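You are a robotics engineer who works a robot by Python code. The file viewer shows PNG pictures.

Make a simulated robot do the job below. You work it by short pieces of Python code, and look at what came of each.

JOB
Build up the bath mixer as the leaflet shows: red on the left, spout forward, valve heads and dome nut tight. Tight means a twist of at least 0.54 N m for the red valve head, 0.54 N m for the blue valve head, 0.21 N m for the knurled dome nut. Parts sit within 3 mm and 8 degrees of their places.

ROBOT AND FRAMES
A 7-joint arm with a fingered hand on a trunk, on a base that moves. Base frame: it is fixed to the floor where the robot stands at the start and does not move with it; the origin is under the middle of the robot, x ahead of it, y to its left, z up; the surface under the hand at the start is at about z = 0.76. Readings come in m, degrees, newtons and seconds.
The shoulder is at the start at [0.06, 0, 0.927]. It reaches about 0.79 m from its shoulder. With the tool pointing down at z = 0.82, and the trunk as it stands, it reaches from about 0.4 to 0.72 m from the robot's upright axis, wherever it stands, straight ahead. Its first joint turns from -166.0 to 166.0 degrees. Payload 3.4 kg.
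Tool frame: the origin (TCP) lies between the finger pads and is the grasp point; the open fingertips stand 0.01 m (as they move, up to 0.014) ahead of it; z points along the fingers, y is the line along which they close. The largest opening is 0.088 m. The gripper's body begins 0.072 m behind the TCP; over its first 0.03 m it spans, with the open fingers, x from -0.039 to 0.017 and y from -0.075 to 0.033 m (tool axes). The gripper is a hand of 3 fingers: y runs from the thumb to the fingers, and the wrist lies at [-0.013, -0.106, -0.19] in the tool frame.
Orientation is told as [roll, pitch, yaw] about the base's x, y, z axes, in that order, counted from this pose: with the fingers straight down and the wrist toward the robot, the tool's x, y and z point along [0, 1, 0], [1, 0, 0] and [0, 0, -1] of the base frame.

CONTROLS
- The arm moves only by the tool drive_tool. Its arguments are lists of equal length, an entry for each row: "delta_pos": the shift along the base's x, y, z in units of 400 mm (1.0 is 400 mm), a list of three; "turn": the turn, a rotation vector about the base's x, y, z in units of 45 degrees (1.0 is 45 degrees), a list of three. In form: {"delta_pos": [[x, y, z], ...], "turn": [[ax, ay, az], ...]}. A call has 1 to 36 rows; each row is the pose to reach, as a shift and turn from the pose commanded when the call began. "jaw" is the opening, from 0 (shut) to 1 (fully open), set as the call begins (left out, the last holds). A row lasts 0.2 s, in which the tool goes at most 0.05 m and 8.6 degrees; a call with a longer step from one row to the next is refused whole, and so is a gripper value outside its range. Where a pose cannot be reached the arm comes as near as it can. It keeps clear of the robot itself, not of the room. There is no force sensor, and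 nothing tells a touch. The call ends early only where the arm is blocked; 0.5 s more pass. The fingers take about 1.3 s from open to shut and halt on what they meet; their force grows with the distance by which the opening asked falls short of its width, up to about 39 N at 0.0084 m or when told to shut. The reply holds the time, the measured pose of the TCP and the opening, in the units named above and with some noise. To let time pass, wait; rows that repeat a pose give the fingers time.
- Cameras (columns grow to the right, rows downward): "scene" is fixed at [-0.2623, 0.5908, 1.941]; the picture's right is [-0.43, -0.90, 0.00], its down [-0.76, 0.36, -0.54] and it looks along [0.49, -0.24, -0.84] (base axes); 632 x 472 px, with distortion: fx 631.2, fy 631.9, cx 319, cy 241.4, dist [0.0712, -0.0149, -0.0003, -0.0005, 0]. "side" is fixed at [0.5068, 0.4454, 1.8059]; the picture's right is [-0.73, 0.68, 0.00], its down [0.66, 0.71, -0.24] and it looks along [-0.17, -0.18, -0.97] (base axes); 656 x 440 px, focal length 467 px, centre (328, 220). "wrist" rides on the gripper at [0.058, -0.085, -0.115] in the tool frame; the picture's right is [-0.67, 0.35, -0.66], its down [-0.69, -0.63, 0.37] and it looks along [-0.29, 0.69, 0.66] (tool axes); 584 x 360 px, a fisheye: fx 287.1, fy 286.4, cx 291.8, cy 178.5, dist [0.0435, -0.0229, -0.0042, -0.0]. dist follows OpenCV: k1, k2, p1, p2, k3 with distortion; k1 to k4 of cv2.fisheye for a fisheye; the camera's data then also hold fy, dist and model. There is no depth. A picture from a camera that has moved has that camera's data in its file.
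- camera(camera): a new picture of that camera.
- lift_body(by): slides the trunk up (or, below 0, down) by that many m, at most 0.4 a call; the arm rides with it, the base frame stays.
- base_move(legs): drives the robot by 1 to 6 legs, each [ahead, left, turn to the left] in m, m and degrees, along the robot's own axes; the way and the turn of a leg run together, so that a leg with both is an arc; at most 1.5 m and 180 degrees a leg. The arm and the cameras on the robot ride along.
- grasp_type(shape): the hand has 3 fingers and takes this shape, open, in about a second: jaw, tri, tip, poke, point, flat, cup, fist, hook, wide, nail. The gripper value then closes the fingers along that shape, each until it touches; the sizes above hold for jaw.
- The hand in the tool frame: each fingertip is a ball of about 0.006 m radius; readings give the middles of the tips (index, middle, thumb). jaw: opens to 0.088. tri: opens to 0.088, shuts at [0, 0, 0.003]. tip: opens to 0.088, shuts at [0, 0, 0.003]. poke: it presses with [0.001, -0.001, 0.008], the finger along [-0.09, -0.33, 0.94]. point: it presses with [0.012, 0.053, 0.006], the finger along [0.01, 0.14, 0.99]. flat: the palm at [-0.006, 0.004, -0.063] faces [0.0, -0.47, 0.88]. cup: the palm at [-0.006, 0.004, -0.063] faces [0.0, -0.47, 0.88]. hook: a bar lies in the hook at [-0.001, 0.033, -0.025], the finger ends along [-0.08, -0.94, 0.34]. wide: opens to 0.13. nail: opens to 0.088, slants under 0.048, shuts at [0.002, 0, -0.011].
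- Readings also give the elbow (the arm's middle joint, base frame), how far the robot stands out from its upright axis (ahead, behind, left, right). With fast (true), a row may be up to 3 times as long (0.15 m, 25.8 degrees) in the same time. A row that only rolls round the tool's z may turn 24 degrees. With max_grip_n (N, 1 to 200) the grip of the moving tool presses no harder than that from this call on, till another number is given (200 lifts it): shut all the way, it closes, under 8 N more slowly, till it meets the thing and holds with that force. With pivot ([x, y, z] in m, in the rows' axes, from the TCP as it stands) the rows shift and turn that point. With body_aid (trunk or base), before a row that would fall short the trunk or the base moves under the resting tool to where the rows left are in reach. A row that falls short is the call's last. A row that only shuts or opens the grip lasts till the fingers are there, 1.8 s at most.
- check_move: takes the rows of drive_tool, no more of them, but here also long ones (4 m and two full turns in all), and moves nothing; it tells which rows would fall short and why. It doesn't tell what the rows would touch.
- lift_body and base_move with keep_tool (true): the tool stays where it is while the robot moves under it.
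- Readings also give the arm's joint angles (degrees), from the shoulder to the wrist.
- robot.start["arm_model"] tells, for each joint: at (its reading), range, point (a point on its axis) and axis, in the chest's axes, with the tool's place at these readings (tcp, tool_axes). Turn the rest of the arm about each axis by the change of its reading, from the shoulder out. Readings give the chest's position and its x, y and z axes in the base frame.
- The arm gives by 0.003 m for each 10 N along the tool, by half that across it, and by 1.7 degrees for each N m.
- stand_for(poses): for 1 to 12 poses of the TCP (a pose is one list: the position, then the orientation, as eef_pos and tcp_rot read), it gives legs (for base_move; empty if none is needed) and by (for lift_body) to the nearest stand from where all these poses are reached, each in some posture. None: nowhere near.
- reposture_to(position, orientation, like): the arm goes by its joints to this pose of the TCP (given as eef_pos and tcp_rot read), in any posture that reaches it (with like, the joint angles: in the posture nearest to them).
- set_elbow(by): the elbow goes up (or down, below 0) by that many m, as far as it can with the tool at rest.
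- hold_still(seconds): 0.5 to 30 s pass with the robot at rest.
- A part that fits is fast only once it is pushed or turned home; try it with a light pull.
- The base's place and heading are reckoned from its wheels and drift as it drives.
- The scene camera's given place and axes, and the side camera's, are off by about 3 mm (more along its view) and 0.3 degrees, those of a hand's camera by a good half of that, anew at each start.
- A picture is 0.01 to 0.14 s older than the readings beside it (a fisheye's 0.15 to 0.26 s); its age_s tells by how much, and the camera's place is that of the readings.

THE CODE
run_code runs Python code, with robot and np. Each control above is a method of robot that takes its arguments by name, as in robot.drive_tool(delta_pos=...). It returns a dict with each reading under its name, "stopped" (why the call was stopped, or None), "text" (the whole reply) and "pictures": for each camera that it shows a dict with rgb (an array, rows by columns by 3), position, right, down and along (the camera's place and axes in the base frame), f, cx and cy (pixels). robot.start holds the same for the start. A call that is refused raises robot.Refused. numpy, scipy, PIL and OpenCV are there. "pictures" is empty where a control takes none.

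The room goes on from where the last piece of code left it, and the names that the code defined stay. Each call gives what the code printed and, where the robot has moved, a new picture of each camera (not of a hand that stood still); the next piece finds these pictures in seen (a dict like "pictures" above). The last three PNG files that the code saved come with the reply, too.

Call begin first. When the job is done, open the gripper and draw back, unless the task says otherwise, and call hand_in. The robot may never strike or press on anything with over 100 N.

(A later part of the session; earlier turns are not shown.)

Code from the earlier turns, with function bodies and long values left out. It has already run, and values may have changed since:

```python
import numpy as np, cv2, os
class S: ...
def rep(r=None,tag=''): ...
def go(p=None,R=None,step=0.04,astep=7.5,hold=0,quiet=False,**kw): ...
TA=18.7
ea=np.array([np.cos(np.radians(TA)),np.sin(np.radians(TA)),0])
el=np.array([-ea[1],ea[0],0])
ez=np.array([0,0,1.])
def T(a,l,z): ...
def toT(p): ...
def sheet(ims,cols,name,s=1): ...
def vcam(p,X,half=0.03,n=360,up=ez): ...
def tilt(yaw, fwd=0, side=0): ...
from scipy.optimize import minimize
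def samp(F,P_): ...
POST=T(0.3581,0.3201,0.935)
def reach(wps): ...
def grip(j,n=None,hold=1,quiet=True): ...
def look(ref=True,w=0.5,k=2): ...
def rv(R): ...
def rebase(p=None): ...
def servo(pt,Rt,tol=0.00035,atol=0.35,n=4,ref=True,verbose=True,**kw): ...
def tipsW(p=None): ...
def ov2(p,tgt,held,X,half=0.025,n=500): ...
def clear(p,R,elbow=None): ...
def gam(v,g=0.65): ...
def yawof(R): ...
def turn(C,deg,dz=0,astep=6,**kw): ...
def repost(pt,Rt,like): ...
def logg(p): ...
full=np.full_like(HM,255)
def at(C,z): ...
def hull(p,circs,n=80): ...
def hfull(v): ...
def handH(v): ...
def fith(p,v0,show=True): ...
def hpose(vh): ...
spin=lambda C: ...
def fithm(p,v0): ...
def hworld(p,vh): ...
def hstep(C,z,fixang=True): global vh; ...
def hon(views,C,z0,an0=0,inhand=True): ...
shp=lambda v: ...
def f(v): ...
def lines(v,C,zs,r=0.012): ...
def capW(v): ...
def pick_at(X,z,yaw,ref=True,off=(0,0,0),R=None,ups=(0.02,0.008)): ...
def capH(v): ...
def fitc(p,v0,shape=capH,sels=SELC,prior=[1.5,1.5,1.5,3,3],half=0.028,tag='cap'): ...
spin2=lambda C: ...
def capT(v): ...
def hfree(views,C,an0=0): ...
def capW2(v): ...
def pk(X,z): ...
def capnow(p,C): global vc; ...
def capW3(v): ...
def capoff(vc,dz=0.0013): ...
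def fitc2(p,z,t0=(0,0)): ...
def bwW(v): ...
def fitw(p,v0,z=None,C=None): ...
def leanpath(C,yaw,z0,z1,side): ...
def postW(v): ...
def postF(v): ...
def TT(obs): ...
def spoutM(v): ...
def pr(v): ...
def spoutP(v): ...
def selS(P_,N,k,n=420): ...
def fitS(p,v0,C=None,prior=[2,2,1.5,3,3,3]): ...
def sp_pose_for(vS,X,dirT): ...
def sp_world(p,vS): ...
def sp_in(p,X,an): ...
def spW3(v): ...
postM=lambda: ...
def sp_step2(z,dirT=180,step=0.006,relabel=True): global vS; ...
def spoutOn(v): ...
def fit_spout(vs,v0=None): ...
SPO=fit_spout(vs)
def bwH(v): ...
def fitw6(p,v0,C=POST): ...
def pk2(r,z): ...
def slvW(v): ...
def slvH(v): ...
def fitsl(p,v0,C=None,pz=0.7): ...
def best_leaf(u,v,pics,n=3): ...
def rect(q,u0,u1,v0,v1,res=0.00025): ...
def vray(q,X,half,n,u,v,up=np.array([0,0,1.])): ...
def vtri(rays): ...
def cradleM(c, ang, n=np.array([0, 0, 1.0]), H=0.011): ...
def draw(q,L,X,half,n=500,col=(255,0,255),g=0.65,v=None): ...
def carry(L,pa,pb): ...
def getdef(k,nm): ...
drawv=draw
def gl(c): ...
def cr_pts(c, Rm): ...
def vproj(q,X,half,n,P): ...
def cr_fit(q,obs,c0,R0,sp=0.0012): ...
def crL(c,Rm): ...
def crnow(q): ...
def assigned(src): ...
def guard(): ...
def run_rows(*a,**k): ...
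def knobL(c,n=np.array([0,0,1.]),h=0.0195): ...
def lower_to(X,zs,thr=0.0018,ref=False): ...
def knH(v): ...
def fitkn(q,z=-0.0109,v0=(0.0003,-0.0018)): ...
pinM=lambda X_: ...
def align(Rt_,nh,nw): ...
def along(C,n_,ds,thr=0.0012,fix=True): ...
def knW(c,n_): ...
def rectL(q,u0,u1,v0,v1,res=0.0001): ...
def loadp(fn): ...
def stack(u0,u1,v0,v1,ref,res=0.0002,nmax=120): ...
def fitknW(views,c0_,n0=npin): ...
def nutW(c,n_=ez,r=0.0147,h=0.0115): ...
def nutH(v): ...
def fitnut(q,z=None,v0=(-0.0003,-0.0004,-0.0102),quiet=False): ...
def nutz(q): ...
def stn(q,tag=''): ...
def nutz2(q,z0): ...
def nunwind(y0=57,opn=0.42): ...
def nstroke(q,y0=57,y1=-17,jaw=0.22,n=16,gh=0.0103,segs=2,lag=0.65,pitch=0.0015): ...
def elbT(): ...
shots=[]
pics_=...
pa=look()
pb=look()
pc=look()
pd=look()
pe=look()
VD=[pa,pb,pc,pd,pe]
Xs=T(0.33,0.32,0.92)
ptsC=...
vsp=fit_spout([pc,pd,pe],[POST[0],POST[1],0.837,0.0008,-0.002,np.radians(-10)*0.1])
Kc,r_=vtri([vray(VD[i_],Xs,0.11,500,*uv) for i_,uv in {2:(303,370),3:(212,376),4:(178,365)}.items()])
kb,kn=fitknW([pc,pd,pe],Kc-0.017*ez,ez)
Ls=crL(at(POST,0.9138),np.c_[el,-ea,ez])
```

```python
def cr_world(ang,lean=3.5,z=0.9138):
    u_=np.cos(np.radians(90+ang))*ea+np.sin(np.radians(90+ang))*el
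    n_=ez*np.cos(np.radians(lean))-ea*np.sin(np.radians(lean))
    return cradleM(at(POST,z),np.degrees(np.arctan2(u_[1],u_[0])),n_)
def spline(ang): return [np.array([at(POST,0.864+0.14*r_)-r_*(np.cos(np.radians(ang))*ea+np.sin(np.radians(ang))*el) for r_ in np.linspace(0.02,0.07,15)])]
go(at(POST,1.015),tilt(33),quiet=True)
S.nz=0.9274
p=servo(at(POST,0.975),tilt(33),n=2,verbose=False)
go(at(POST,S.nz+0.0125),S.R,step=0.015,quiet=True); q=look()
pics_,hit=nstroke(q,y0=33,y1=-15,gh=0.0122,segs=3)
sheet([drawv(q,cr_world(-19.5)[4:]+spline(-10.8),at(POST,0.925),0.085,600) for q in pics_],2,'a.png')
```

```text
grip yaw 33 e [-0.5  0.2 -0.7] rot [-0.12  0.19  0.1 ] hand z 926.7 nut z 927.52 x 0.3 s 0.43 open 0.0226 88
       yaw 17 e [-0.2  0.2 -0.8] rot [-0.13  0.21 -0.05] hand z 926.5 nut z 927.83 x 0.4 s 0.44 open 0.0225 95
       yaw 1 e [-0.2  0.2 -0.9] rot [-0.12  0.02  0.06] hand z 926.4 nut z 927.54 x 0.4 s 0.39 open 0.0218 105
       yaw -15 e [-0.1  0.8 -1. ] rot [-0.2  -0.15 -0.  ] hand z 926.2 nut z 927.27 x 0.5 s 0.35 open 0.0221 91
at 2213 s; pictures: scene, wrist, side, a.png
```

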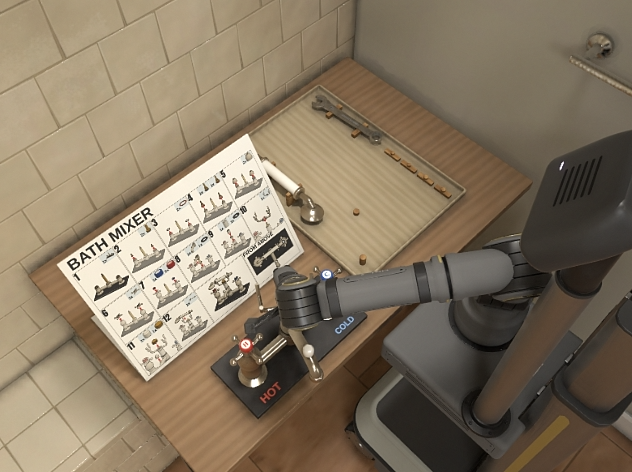

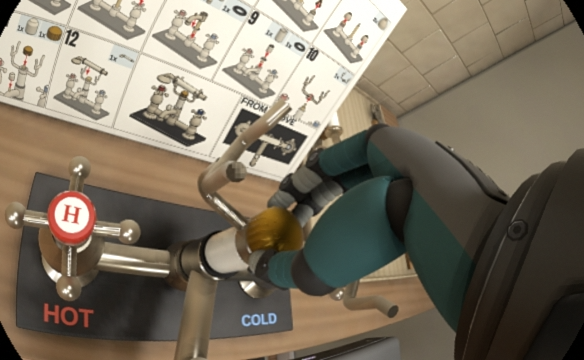

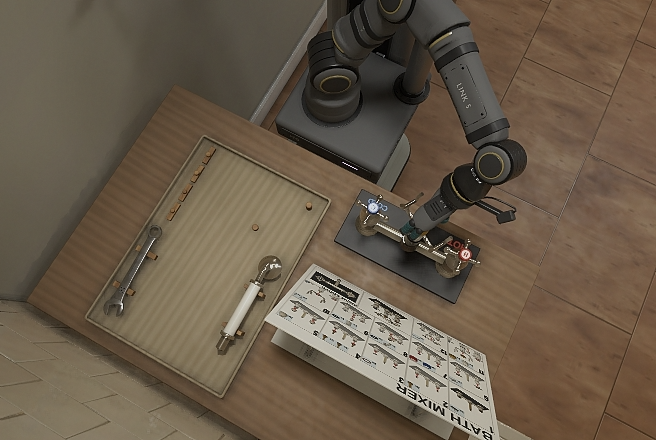

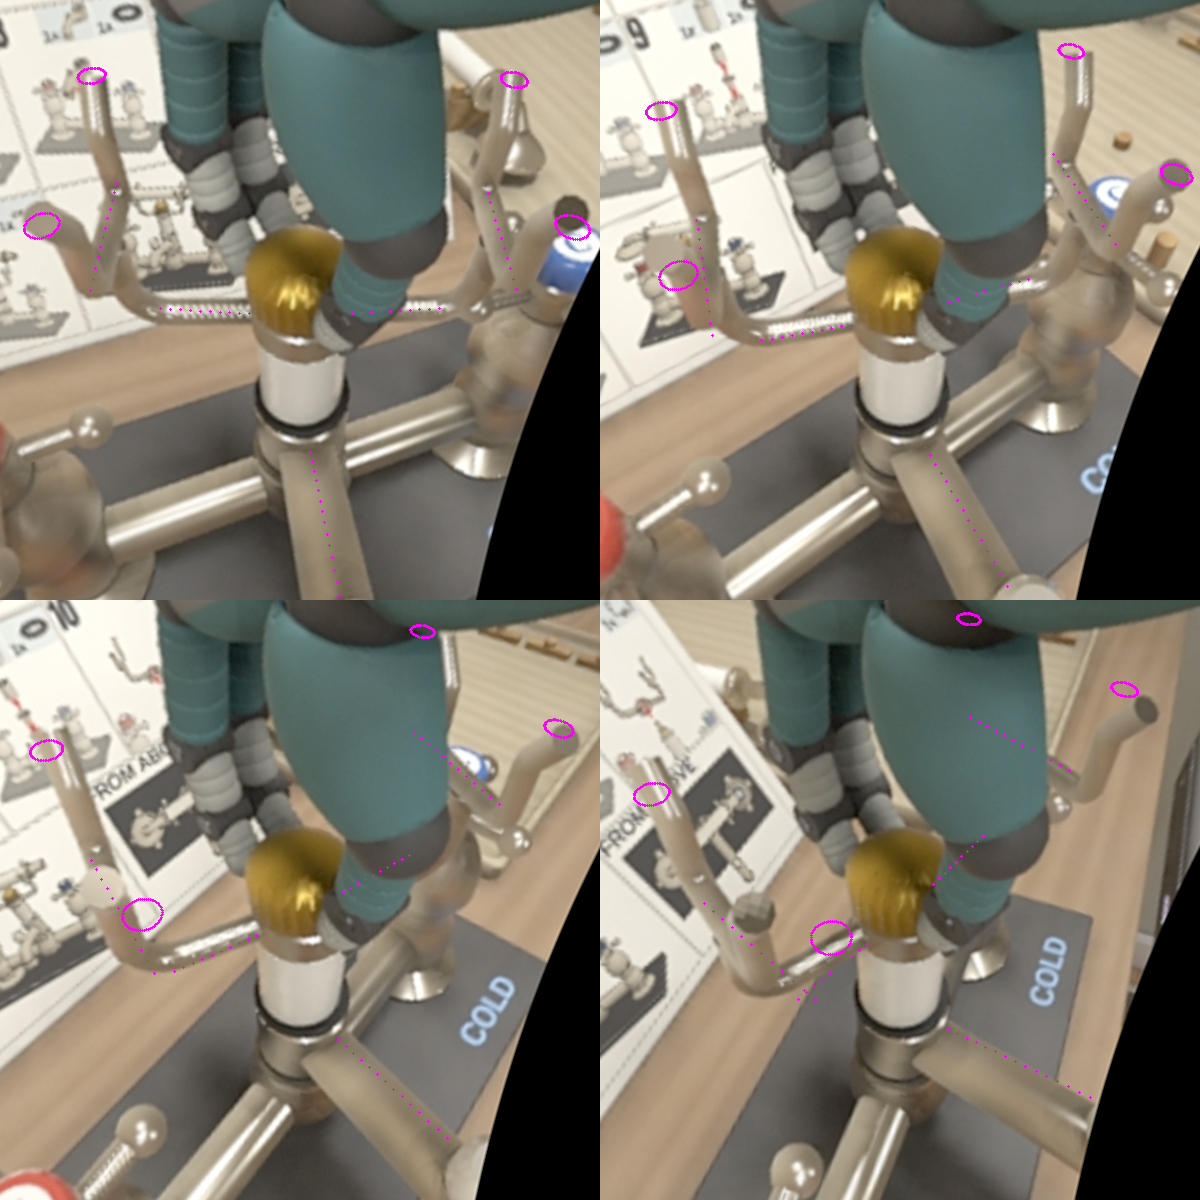

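```python
grip(0.42,hold=1)
go(S.p+ez*0.03,S.R,step=0.015,quiet=True)
go(at(POST,1.015),S.R,quiet=True)
go(T(0.37,0.32,1.015),tilt(25),quiet=True); pc=look(); rep(); print(elbT())
go(T(0.36,0.32,1.015),tilt(55),quiet=True); pd=look(); rep(); print(elbT())
def cr_frame(ang,la=0,ll=0,z=0.9135):
    n_=ez+np.radians(la)*ea+np.radians(ll)*el; n_/=np.linalg.norm(n_)
    u_=np.cos(np.radians(90+ang))*ea+np.sin(np.radians(90+ang))*el; u_=u_-n_*(u_@n_); u_/=np.linalg.norm(u_)
    return at(POST,z),np.c_[u_,np.cross(n_,u_),n_]
def cr_caps(c_,M_,r=0.0033):
    P_=lambda u,w,z:c_+M_@np.array([u,w,z]); out_=[]
    for s_ in (1,-1):
        out_.append([(P_(s_*0.018,0,0.0058),r,None),(P_(s_*0.036,0,0.0075),r,None)])
        out_.append([(P_(s_*0.0478,-0.013,0.040),r,None),(P_(s_*0.0478,0.013,0.040),r,None)])
        for t_ in (1,-1):
            d_=M_@np.array([0,t_*0.45,0.89])
            out_.append([(P_(s_*0.0478,t_*0.0183,0.0572),r,None),(P_(s_*0.0478,t_*0.0227,0.066),r,d_)])
    return out_
def fit_cradle(views,a0,span=12,show=False):
    vs_=[vcam(q,at(POST,0.955),0.075,330) for q in views]
    for v_,q in zip(vs_,views):
        pass
    Fs=[logg(v_) for v_ in vs_]
    def sc(ang,la,ll,d=1.6):
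        s_=[]
        for v_,F in zip(vs_,Fs):
            for cs in cr_caps(*cr_frame(ang,la,ll)):
                P_,N=hull(v_,cs,30); g_=np.sqrt(sum((samp(F[...,c_],P_-N*d)-samp(F[...,c_],P_+N*d))**2 for c_ in range(3))); s_.append(np.tanh(g_/0.5).mean())
        return np.mean(s_)
    grid=[(sc(a_,la,0),a_,la) for a_ in np.arange(a0-span,a0+span+0.1,1.5) for la in (-3,0)]
    _,a_,la=max(grid)
    r_=minimize(lambda x:-sc(*x,d=1.3)+0.0005*(x[2]**2+(x[1]+1.5)**2)/4,[a_,la,0],method='Nelder-Mead',options=dict(initial_simplex=np.vstack([[a_,la,0],np.array([a_,la,0])+np.eye(3)*1.2]),xatol=0.05,fatol=1e-5))
    print('cradle ang %.1f lean a %.1f l %.1f score %.2f'%(*r_.x,-r_.fun)); return r_.x
def fit_knob(views,s0,span=12):
    vs_=[]; best=None
    kc=lambda s_,z=0.879:at(POST,z)-0.0808*(np.cos(np.radians(s_))*ea+np.sin(np.radians(s_))*el)
    vs_=[vcam(q,kc(s0)+0.008*ez,0.04,260) for q in views]; Fs=[logg(v_) for v_ in vs_]
    def sc(c_,d=1.6):
        s_=[]
        for v_,F in zip(vs_,Fs):
            P_,N=hull(v_,knW(c_,ez)[0],50); g_=sum(samp(F[...,i_],P_-N*d)-samp(F[...,i_],P_+N*d) for i_ in range(3))/1.7; s_.append(np.tanh(g_/0.5).mean())
        return np.mean(s_)
    _,s1,z1=max((sc(kc(s_,z_)),s_,z_) for s_ in np.arange(s0-span,s0+span+.1,0.8) for z_ in (0.879,0.883))
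    c0_=kc(s1,z1)
    r_=minimize(lambda x:-sc(c0_+x*1e-3,1.3)+0.001*(x@x)/4,np.zeros(3),method='Nelder-Mead',options=dict(initial_simplex=np.vstack([np.zeros(3),np.eye(3)]),xatol=0.03,fatol=1e-5))
    c_=c0_+r_.x*1e-3; t_=toT(c_)-toT(at(POST,0)); an_=np.degrees(np.arctan2(-t_[1],-t_[0]))
    print('spout ang %.1f r %.1f knob z %.1f score %.2f'%(an_,np.hypot(*t_[:2])*1000,c_[2]*1000,-r_.fun)); return an_,c_
def survey(views,a0,s0,name='a.png',span=12):
    cr=fit_cradle(views,a0,span); sa,kc_=fit_knob(views,s0,span)
    sheet([ov2(q,cr_caps(*cr_frame(*cr))+knW(kc_,ez),[],T(0.33,0.32,0.92),0.10,600) for q in views],len(views),name)
    S.cr=cr; S.sa=sa; S.kc=kc_
    return cr,sa,kc_
survey([pc,pd],-33,-17)
```

```text
t 2218.9 pos [0.2474, 0.4234, 1.0156] rot [-0.3, -0.2, 25.0] open 0.0372 err mm [2.5 0.5 0.4] deg [-0.2 -0.3 -0.2] q [41.8, 10.3, 112.7, 97.1, -44.7, 73.3, 71.9] 
[ 0.163 -0.     1.189]
 t 2220.7 pos [0.2395, 0.4203, 1.0144] rot [0.1, 0.1, 55.3] open 0.0372 err mm [ 4.1  0.6 -0.8] deg [-0.   0.1  0.1] q [42.7, 30.6, 121.3, 104.6, -53.4, 66.7, 50.4] 
[ 0.226 -0.058  1.164]
cradle ang -32.1 lean a -1.2 l -0.2 score 0.51
spout ang -16.9 r 81.2 knob z 879.7 score 0.83
at 2221 s; pictures: scene, wrist, side, a.png
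```

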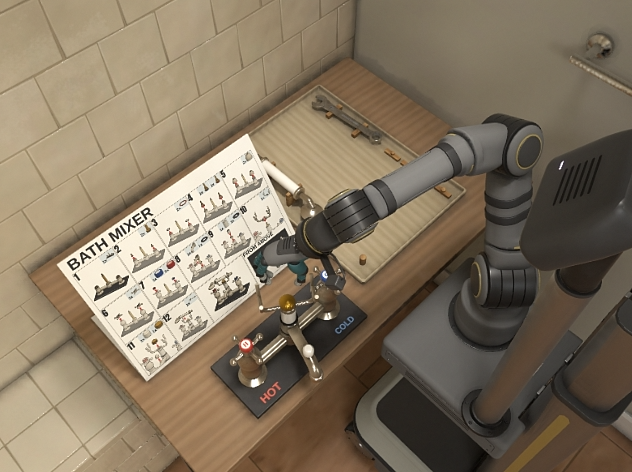

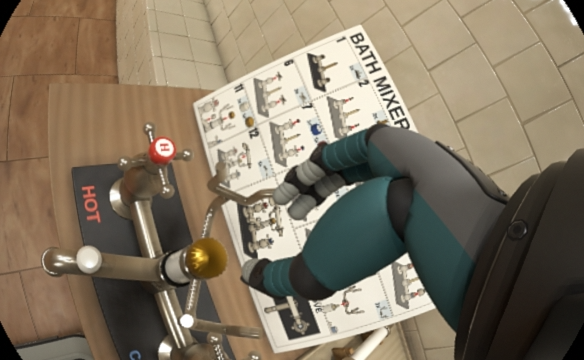

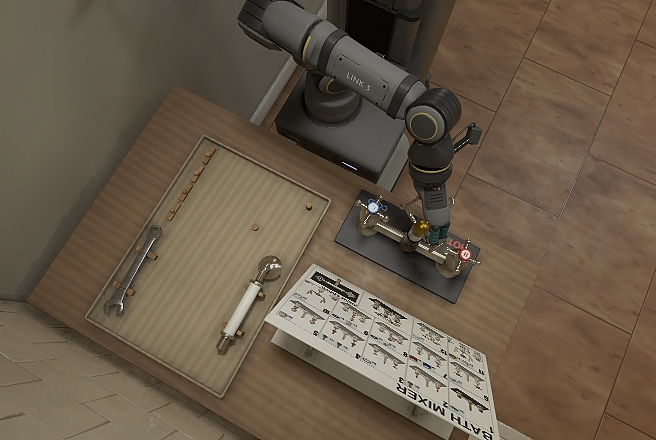

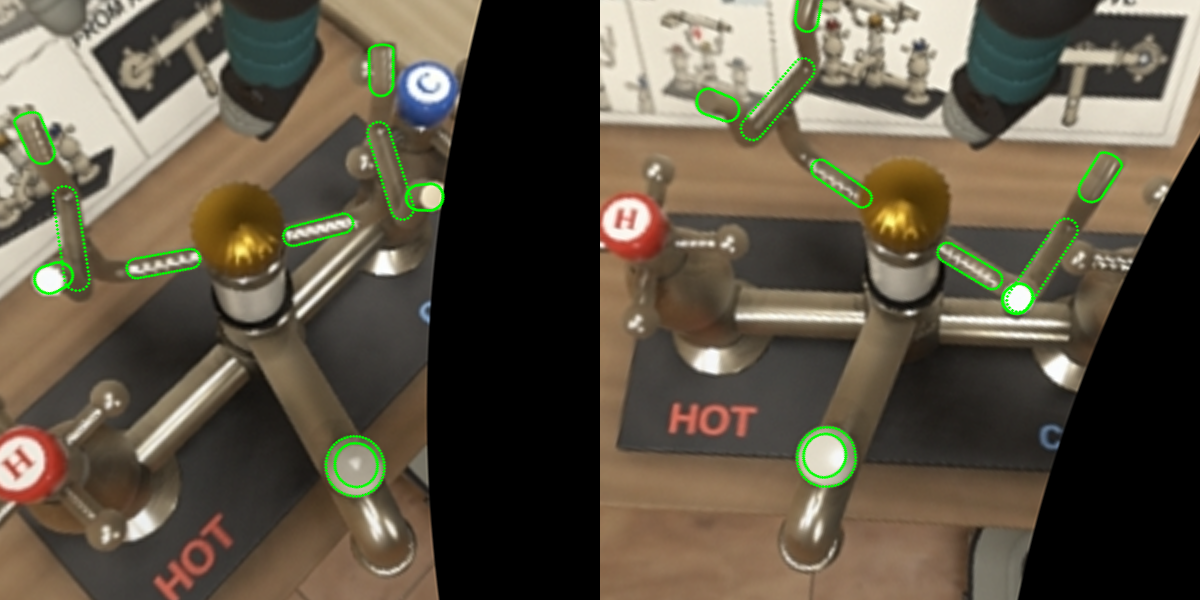

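```python
go(T(0.39,0.22,1.10),tilt(55))
repost(T(0.39,0.22,1.10),tilt(55),[-20,-15,15,95,5,60,-10])
grip(1.0,n=200)
wps=[(at(POST,1.03),tilt(40)),(at(POST,1.005),tilt(20)),(at(POST,0.973),tilt(20)),(at(POST,0.973),tilt(60)),(at(POST,0.973),tilt(105))]
ok=reach(wps); print(ok,clear(*wps[2]),clear(*wps[4]))
go(*wps[0]); p=servo(*wps[1],n=2)
print(S.last['fingertips'])
sheet([ov2(p,cr_caps(*cr_frame(*S.cr)),[],at(POST,0.97),0.09,700)],1,'a.png')
print([(np.round(np.degrees(np.arctan2((t-at(POST,0))@el,(t-at(POST,0))@ea)),1),np.round(np.linalg.norm((t-at(POST,0))[:2])*1000,1),t[2].round(4)) for t in np.array(tipsW())])
```

```text
t 2222.1 pos [0.2991, 0.3341, 1.1003] rot [0.2, 0.0, 55.3] open 0.0372 err mm [ 2.8 -0.7  0.1] deg [0.1 0.2 0.1] q [54.4, 42.3, 135.3, 95.5, -53.6, 83.9, 35.6] 
 t 2225.3 pos [0.2965, 0.3339, 1.1005] rot [0.2, -0.1, 55.4] open 0.0372 err mm [ 0.2 -0.9  0.3] deg [0.2 0.1 0.2] q [-20.3, -19.4, 11.6, 95.8, 7.0, 66.2, -4.7] 
[0.0652, 0.0108, 1.1849]
(True, 'every row is in reach\nfingertips at the last pose, as now bent (base frame): [[0.214, 0.465, 0.971], [0.228, 0.468, 0.97], [0.247, 0.371, 0.972]]') {'cam': np.float64(0.327), 'wrist': np.float64(0.354), 'body': np.float64(0.263), 'fore': np.float64(0.364), 'tips': np.float64(0.166)} {'cam': np.float64(0.309), 'wrist': np.float64(0.257), 'body': np.float64(0.221), 'fore': np.float64(0.267), 'tips': np.float64(0.215)}
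 t 2232.2 pos [0.2322, 0.4217, 1.0293] rot [-0.2, -0.3, 40.5] open 0.0817 err mm [-1.4  2.5 -0.9] deg [ 0.  -0.4  0.3] q [-15.5, -11.6, 40.0, 99.7, -15.4, 59.0, 39.7] 
 servo [ 2.65 -0.79  1.1 ] [-0.07  0.07 -0.16] 122
 servo [-0.64  0.37 -1.  ] [-0.06  0.08 -0.14] 123
[[0.0073, 0.049, 0.0014], [-0.0072, 0.0484, 0.0024], [0.0, -0.0502, 0.001]]
[(np.float64(9.2), np.float64(49.9), np.float64(1.0047)), (np.float64(-7.6), np.float64(49.5), np.float64(1.0037)), (np.float64(-177.9), np.float64(49.7), np.float64(1.0049))]
at 2239 s; pictures: scene, wrist, side, a.png
```

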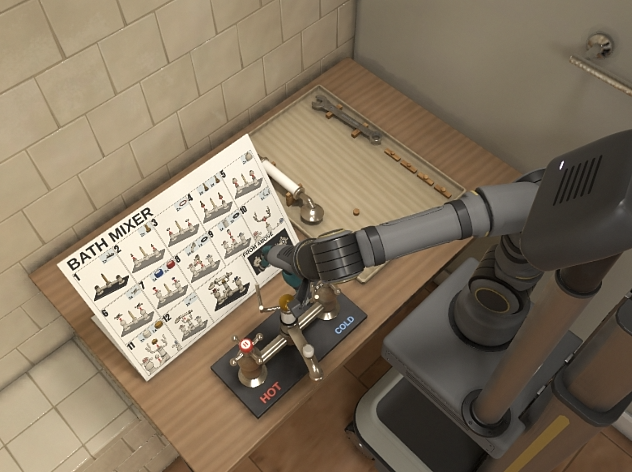

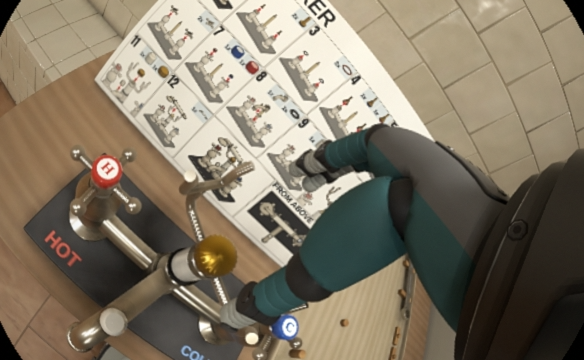

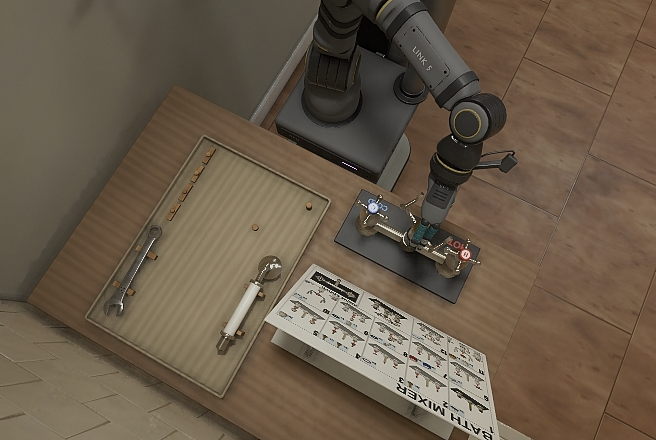

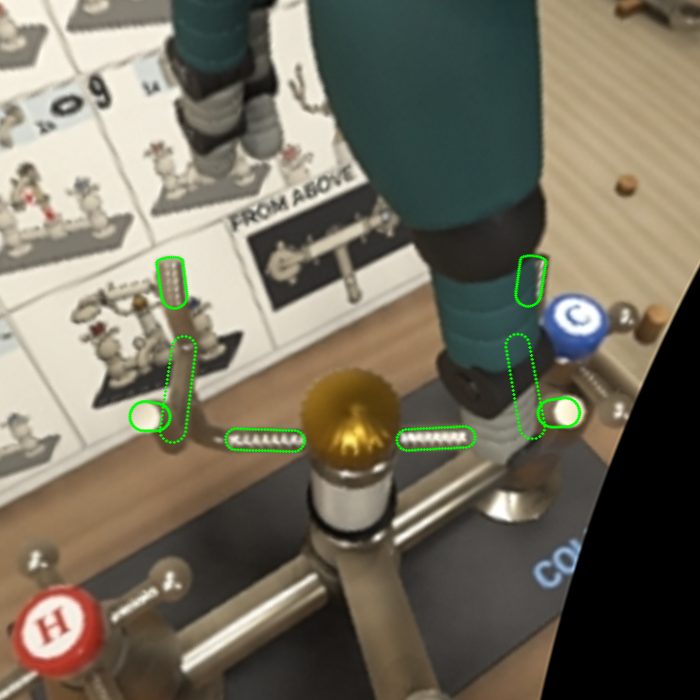

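```python
go(S.p+ez*(0.973-1.005),S.R,step=0.015,quiet=True); out=[look()]
for i_ in range(4):
    turn(at(POST,0),14,astep=4); q=look(); out.append(q); e_=q['tool'][0]-S.p; r_=rv(q['tool'][1]@S.R.T)
    print('yaw %.0f'%yawof(S.R),(e_*1000).round(1),r_.round(2))
    exp_=max(-32,yawof(S.R)-TA-46)
    cr=fit_cradle([q],exp_,9); q['cr']=cr
    if np.hypot(*e_[:2])>0.003 or abs(r_[2])>1: break
sheet([ov2(q,cr_caps(*cr_frame(*q['cr'])),[],T(0.34,0.32,0.93),0.10,600) for q in out[1:]],2,'a.png')
```

```text
yaw 34 [ 1.5 -0.6  1.4] [-0.05 -0.21 -0.39]
cradle ang -30.9 lean a -0.8 l -0.9 score 0.53
yaw 48 [ 1.8 -0.4  1.7] [-0.12 -0.06 -0.18]
cradle ang -18.0 lean a -0.3 l -0.4 score 0.53
yaw 62 [ 2.4 -0.3  1.4] [ 0.04  0.05 -0.19]
cradle ang -7.0 lean a -0.1 l -1.2 score 0.51
yaw 76 [ 2.9 -0.3  0.6] [-0.05 -0.23 -0.43]
cradle ang 5.4 lean a -0.2 l -0.2 score 0.53
at 2255 s; pictures: scene, wrist, side, a.png
```

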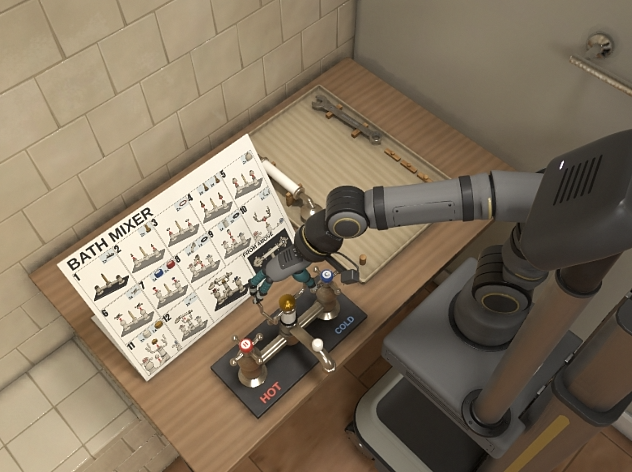

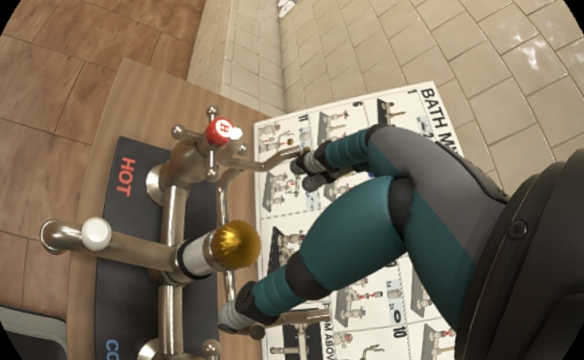

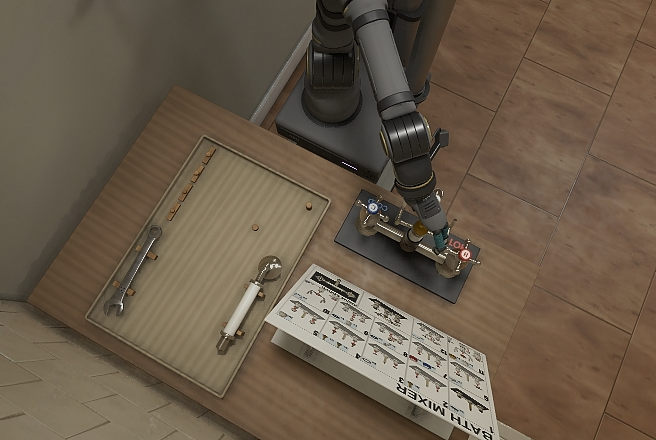

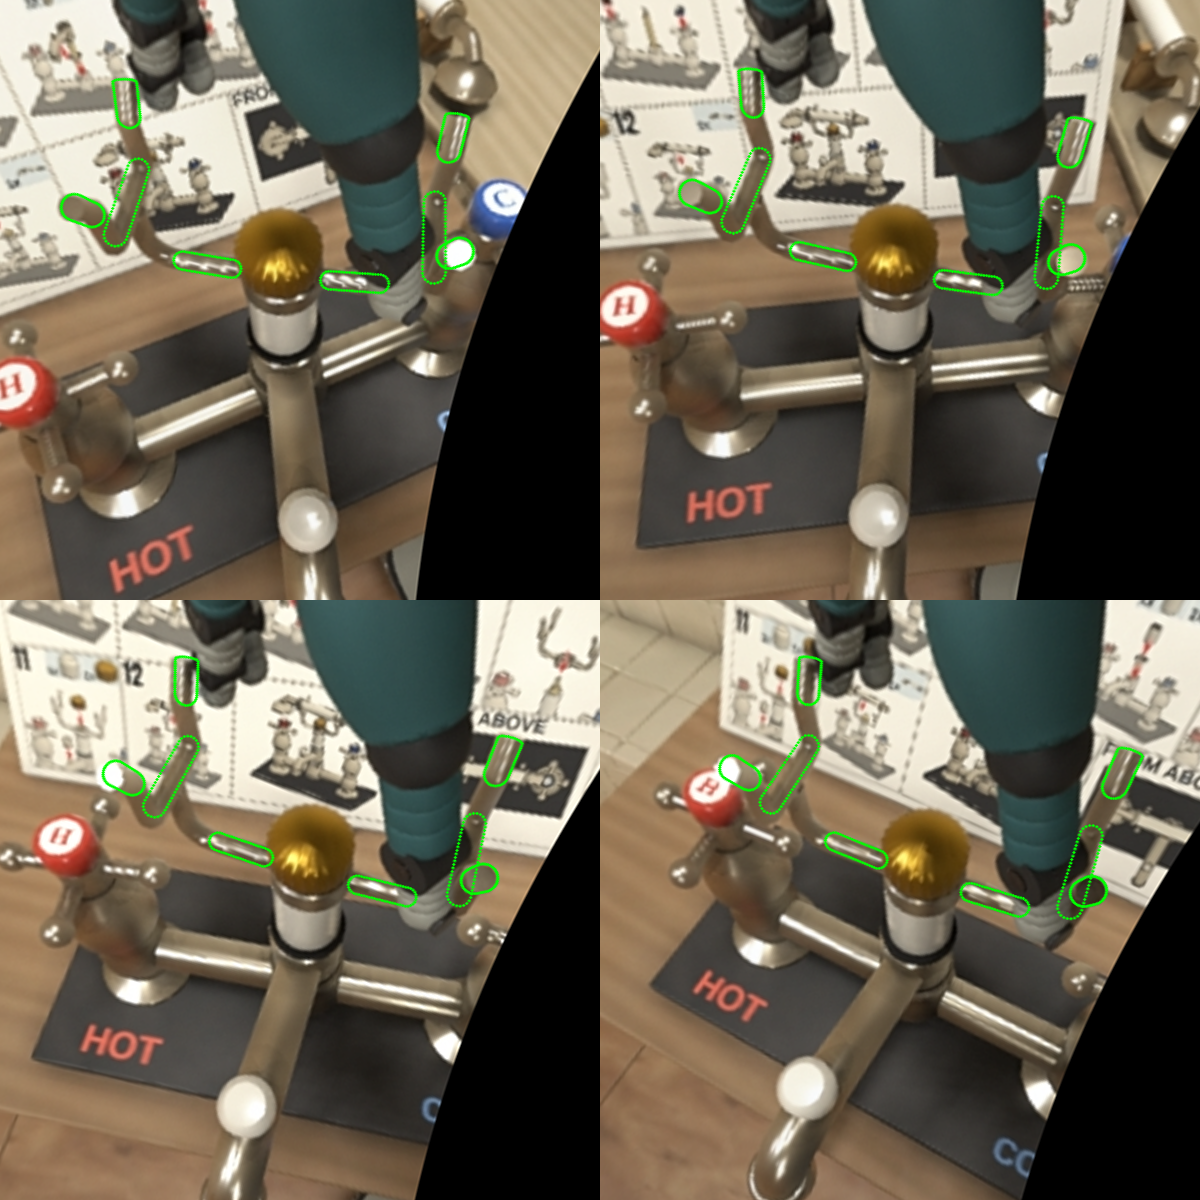

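```python
q=rebase(out[-1]); go(at(POST,0.9725),tilt(76),quiet=True)
for i_ in range(3):
    turn(at(POST,0),11,astep=4); q=look(); out.append(q); e_=q['tool'][0]-S.p; r_=rv(q['tool'][1]@S.R.T)
    print('yaw %.0f'%yawof(S.R),(e_*1000).round(1),r_.round(2),S.last['fingertips'][0])
    if np.hypot(*e_[:2])>0.0035 or abs(r_[2])>1: break
turn(at(POST,0),-12,astep=6)
go(at(POST,1.015),S.R,quiet=True); grip(0.42)
go(T(0.35,0.32,1.015),tilt(70),quiet=True); pc=look()
go(T(0.36,0.32,1.015),tilt(45),quiet=True); pd=look(); rep()
survey([pc,pd],36,12); print([nutz2(q,0.927) for q in (pc,pd)])
```

```text
yaw 87 [-0.8 -0.   0.7] [0.05 0.07 0.19] [0.0072, 0.0501, 0.0016]
yaw 98 [-0.1 -0.2  0.1] [-0.17 -0.12 -0.03] [0.0073, 0.0503, 0.002]
yaw 109 [0.  0.5 1.1] [ 0.04  0.06 -0.  ] [0.0072, 0.0494, 0.0016]
 t 2267.5 pos [0.2354, 0.4189, 1.0152] rot [0.2, -0.1, 45.6] open 0.0379 err mm [-0.1 -0.8  0. ] deg [0.2 0.1 0.4] q [-19.5, -12.6, 34.3, 103.7, -11.8, 54.0, 32.7] 
cradle ang 40.3 lean a -0.4 l 0.6 score 0.43
spout ang 6.7 r 81.0 knob z 881.2 score 0.81
[(np.float64(0.9268552383601666), np.float64(0.0004940034985542298), np.float64(0.39011231723006984)), (np.float64(0.9271952700853349), np.float64(0.0005358599185943602), np.float64(0.3974124098541872))]
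at 2267 s; pictures: scene, wrist, side, a.png
```

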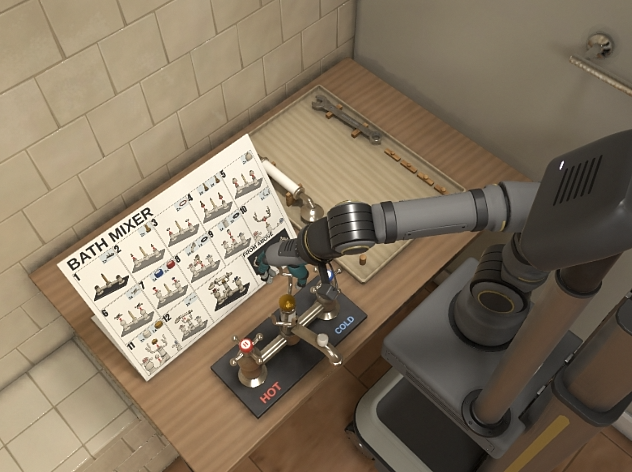

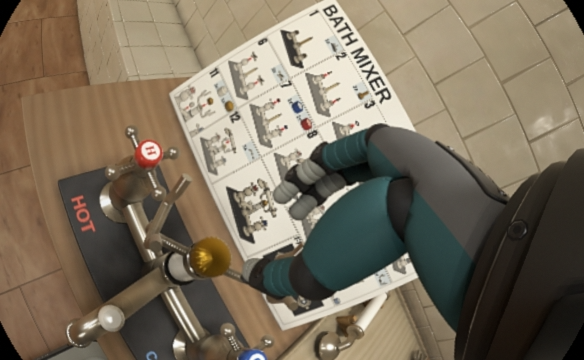

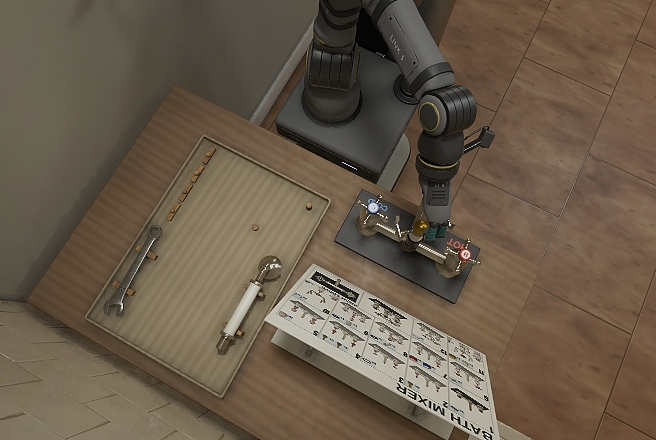

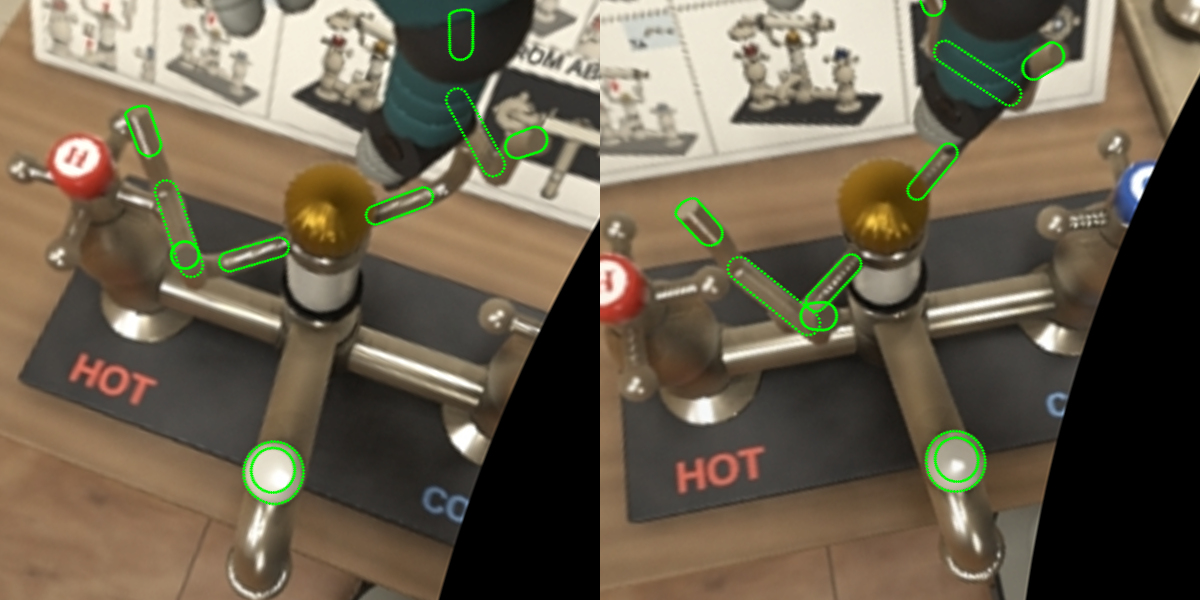

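```python
def enter(y0,gh=0.0112):
    go(at(POST,1.015),tilt(y0),quiet=True)
    go(at(POST,0.975),tilt(y0),quiet=True); q=look(); rebase(q)
    go(at(POST,S.nz+gh+0.0005),tilt(y0),step=0.015,quiet=True); q=look()
    z_,x_,s_=nutz2(q,S.nz); print('open: nut z %.2f x %.1f s %.2f'%(z_*1000,x_*1000,s_)); return q
def track(q,span=14,guess=None):
    cr=fit_cradle([q],S.cr[0]-8 if guess is None else guess,span); S.cr=cr; q['cr']=cr; return cr
S.nz=0.9270
q=enter(94)
pics_,hit=nstroke(q,y0=94,y1=22,gh=0.0112,segs=3,lag=0.55)
for q in pics_[1:]: track(q)
sheet([ov2(q,cr_caps(*cr_frame(*q['cr'])),[],T(0.34,0.32,0.93),0.10,500) for q in pics_[1:]],3,'a.png')
```

```text
open: nut z 927.66 x -0.2 s 0.50
  grip yaw 94 e [-0.1 -0.4 -0.4] rot [0.11 0.31 0.  ] hand z 926.6 nut z 927.60 x -0.1 s 0.41 open 0.023 20
       yaw 70 e [ 0.1 -0.7 -0.1] rot [0.18 0.3  0.32] hand z 926.8 nut z 927.91 x 0.6 s 0.41 open 0.023 52
       yaw 46 e [-0.5 -0.8  0.3] rot [0.01 0.2  0.22] hand z 927.1 nut z 928.47 x 0.4 s 0.46 open 0.023 89
       yaw 22 e [-1.2 -0.5 -0. ] rot [0.2  0.14 0.39] hand z 926.7 nut z 927.58 x 0.4 s 0.37 open 0.023 98
cradle ang 34.3 lean a -0.6 l 0.0 score 0.53
cradle ang 20.4 lean a -1.2 l -0.0 score 0.41
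cradle ang 22.4 lean a -1.2 l -0.6 score 0.28
at 2279 s; pictures: scene, wrist, side, a.png
```

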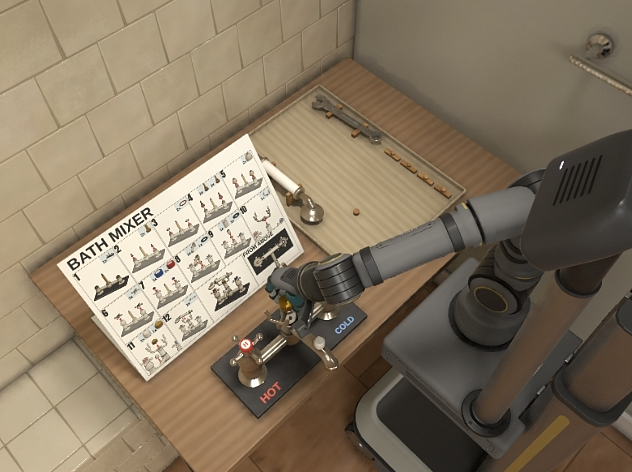

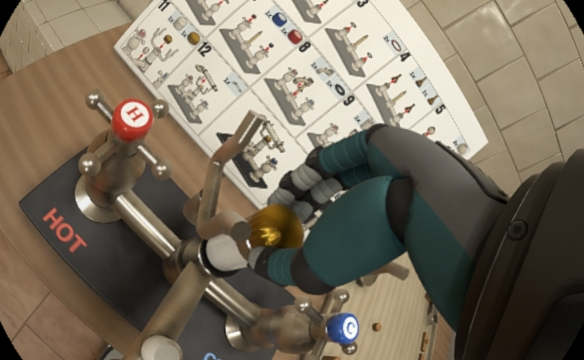

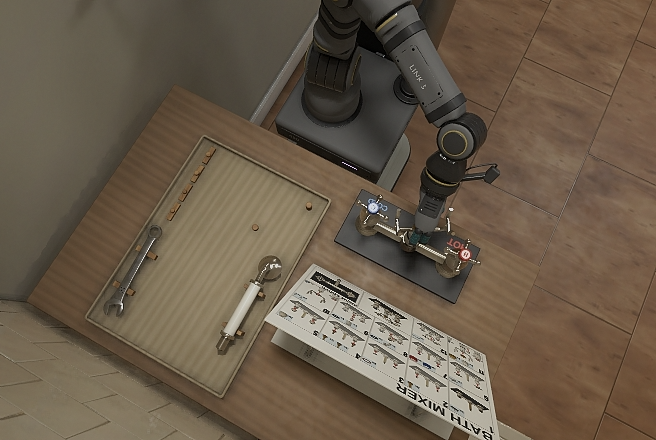

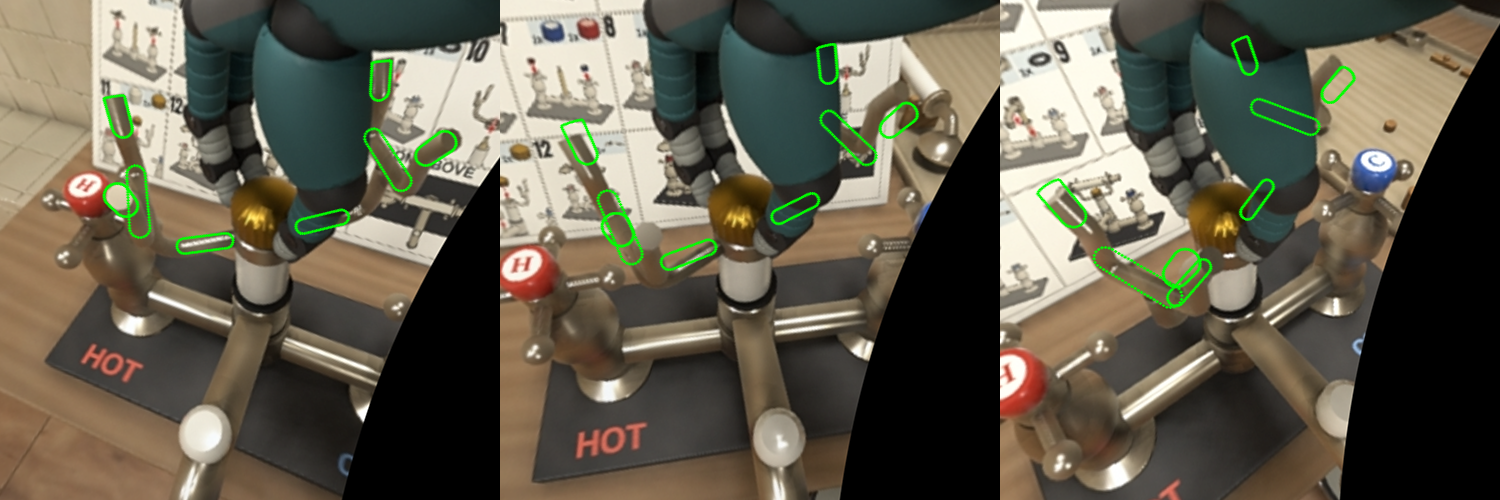

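```python
S.cr=np.array([27.,-1,0])
q=nunwind(y0=76); cr=fit_cradle([q],27,8); S.cr=cr; sa,kc_=fit_knob([q],2,10); S.nz=0.9268
qa=q; qa['cr']=cr
y0=76; y1=round(cr[0]+TA-42)
pics_,hit=nstroke(q,y0=y0,y1=y1,gh=0.0112,segs=3,lag=0.55)
sheet([ov2(qa,cr_caps(*cr_frame(*cr))+knW(kc_,ez),[],T(0.34,0.32,0.93),0.10,600)]+[ov2(q,cr_caps(*cr_frame(*cr)),[],T(0.34,0.32,0.93),0.10,600) for q in pics_[1:]],2,'a.png')
```

```text
open: nut z 928.26 x 0.5 s 0.52
cradle ang 25.2 lean a -1.2 l 1.1 score 0.53
spout ang 0.8 r 80.6 knob z 881.3 score 0.84
  grip yaw 76 e [-0.3 -0.7 -0.4] rot [0.29 0.19 0.1 ] hand z 926.5 nut z 927.81 x 0.6 s 0.41 open 0.024 40
       yaw 51 e [-1.  -0.1  0.4] rot [-0.06  0.23  0.37] hand z 927.0 nut z 928.21 x 0.4 s 0.45 open 0.023 84
       yaw 27 e [-1.  -0.4  0. ] rot [ 0.   -0.    0.27] hand z 926.6 nut z 927.43 x 0.3 s 0.39 open 0.0223 92
       yaw 2 e [-1.2 -0.3 -0.1] rot [ 0.13 -0.04  0.21] hand z 926.4 nut z 927.20 x 0.4 s 0.36 open 0.0229 108
at 2291 s; pictures: scene, wrist, side, a.png
```

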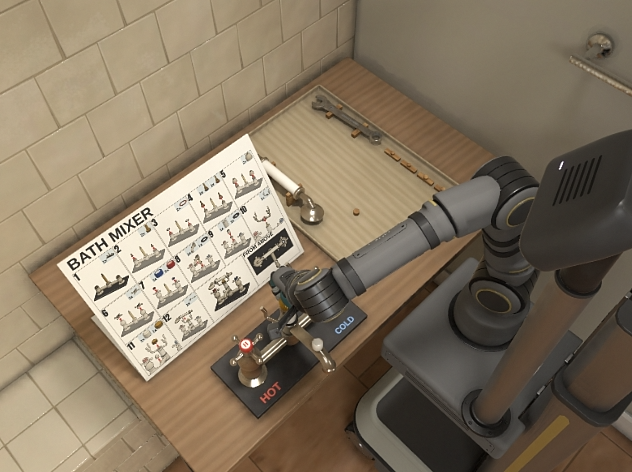

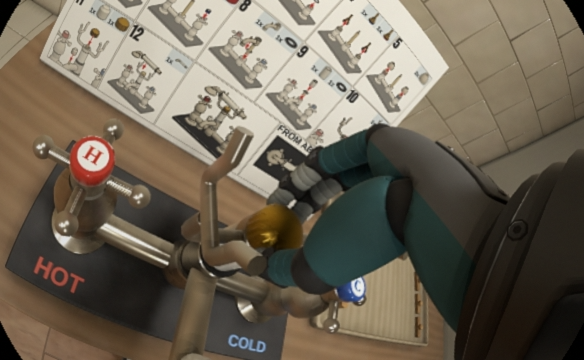

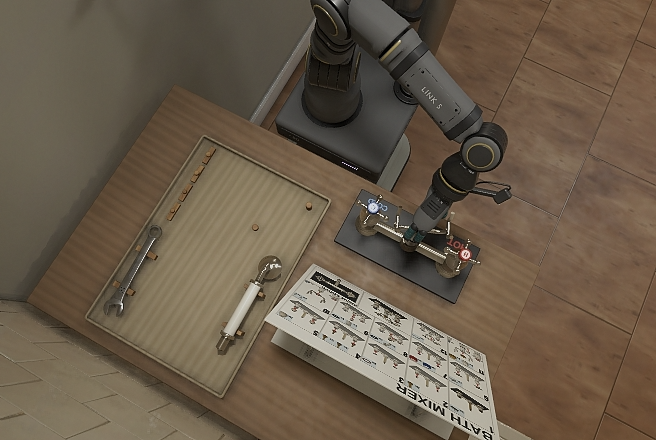

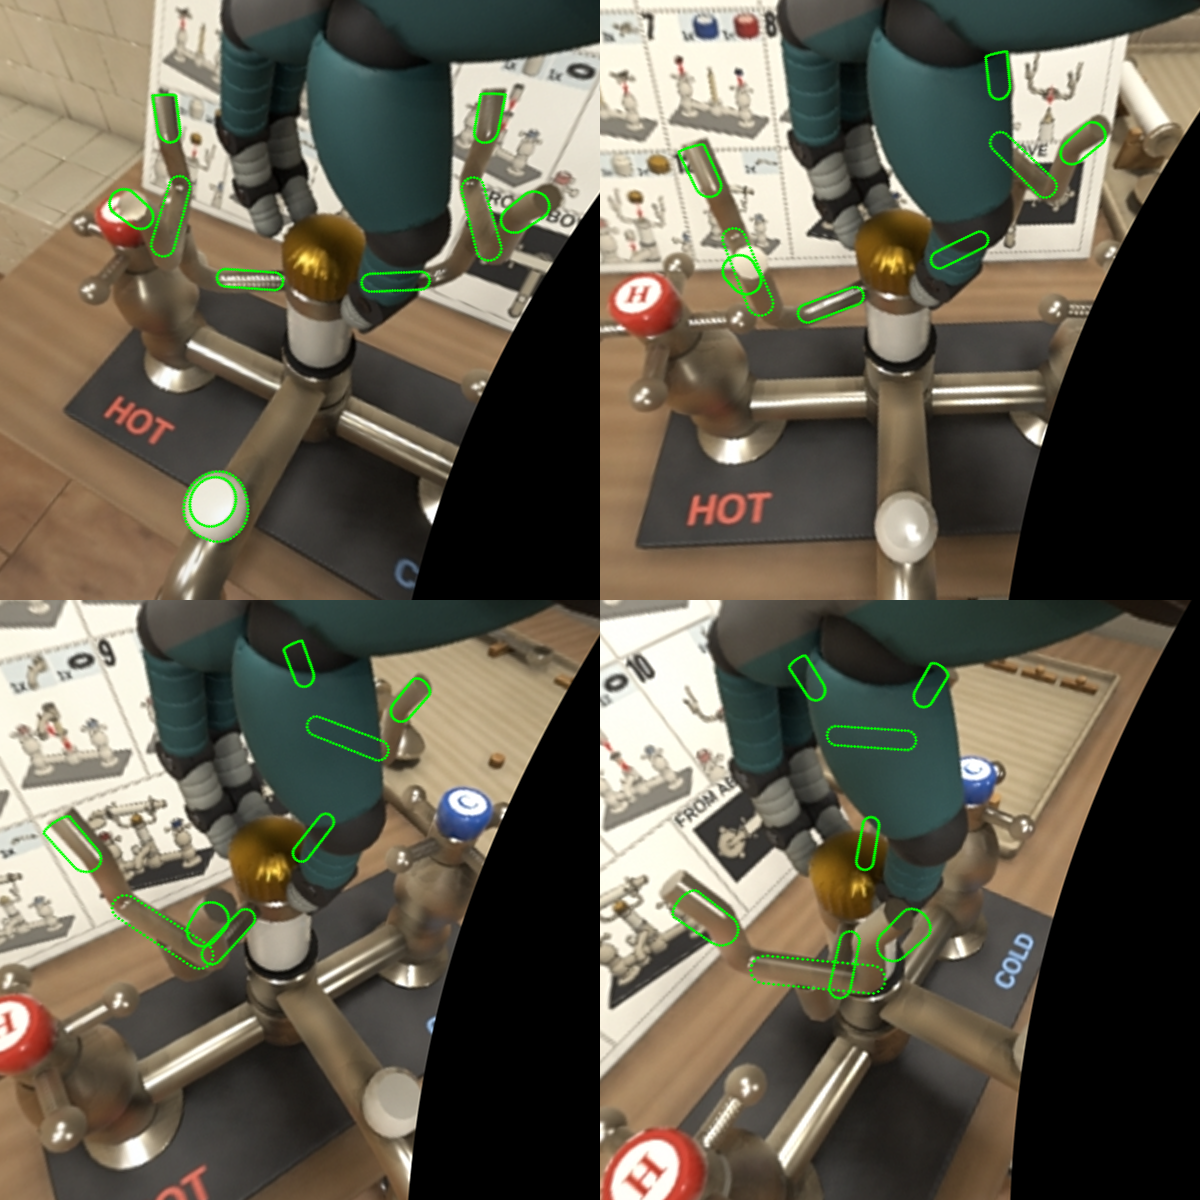

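```python
def cyc(gh=0.0108,segs=3,lag=0.55,y0=None,dy=74):
    y0=round(S.cr[0]+TA+32) if y0 is None else y0
    nz=S.nz; q=nunwind(y0=y0); S.nzm=S.nz; S.nz=nz-0.0003
    cr=fit_cradle([q],S.cr[0]-4,10); S.cr=cr; S.sa,S.kc=fit_knob([q],S.sa-2,8); q['cr']=cr; q['kc']=S.kc
    y1=max(-18,y0-dy,round(cr[0]+TA-42))
    pics_,hit=nstroke(q,y0=y0,y1=y1,gh=gh,segs=segs,lag=lag)
    return q,pics_,hit
S.sa=0.8; S.nz=0.9273
qb,pics_,hit=cyc(y0=76)
sheet([gam(vcam(q,at(POST,0.925),0.025,600)) for q in (qa,qb)],2,'a.png')
```

```text
open: nut z 927.99 x 0.6 s 0.50
cradle ang 19.2 lean a 0.1 l 0.3 score 0.53
spout ang -2.3 r 80.4 knob z 881.8 score 0.83
  grip yaw 76 e [ 0.3 -0.7 -0.1] rot [-0.07 -0.15 -0.33] hand z 926.9 nut z 927.46 x 0.6 s 0.41 open 0.023 41
       yaw 51 e [-0.6 -0.3  0.6] rot [-0.27 -0.11 -0.08] hand z 927.5 nut z 928.12 x 0.5 s 0.45 open 0.0224 87
       yaw 27 e [-1.   0.1  0.4] rot [-0.34 -0.07 -0.11] hand z 927.2 nut z 927.21 x 0.4 s 0.42 open 0.0226 94
       yaw 2 e [-1.3  0.5  0.4] rot [-0.32 -0.2  -0.2 ] hand z 927.1 nut z 926.86 x 0.6 s 0.30 open 0.0227 105
at 2303 s; pictures: scene, wrist, side, a.png
```

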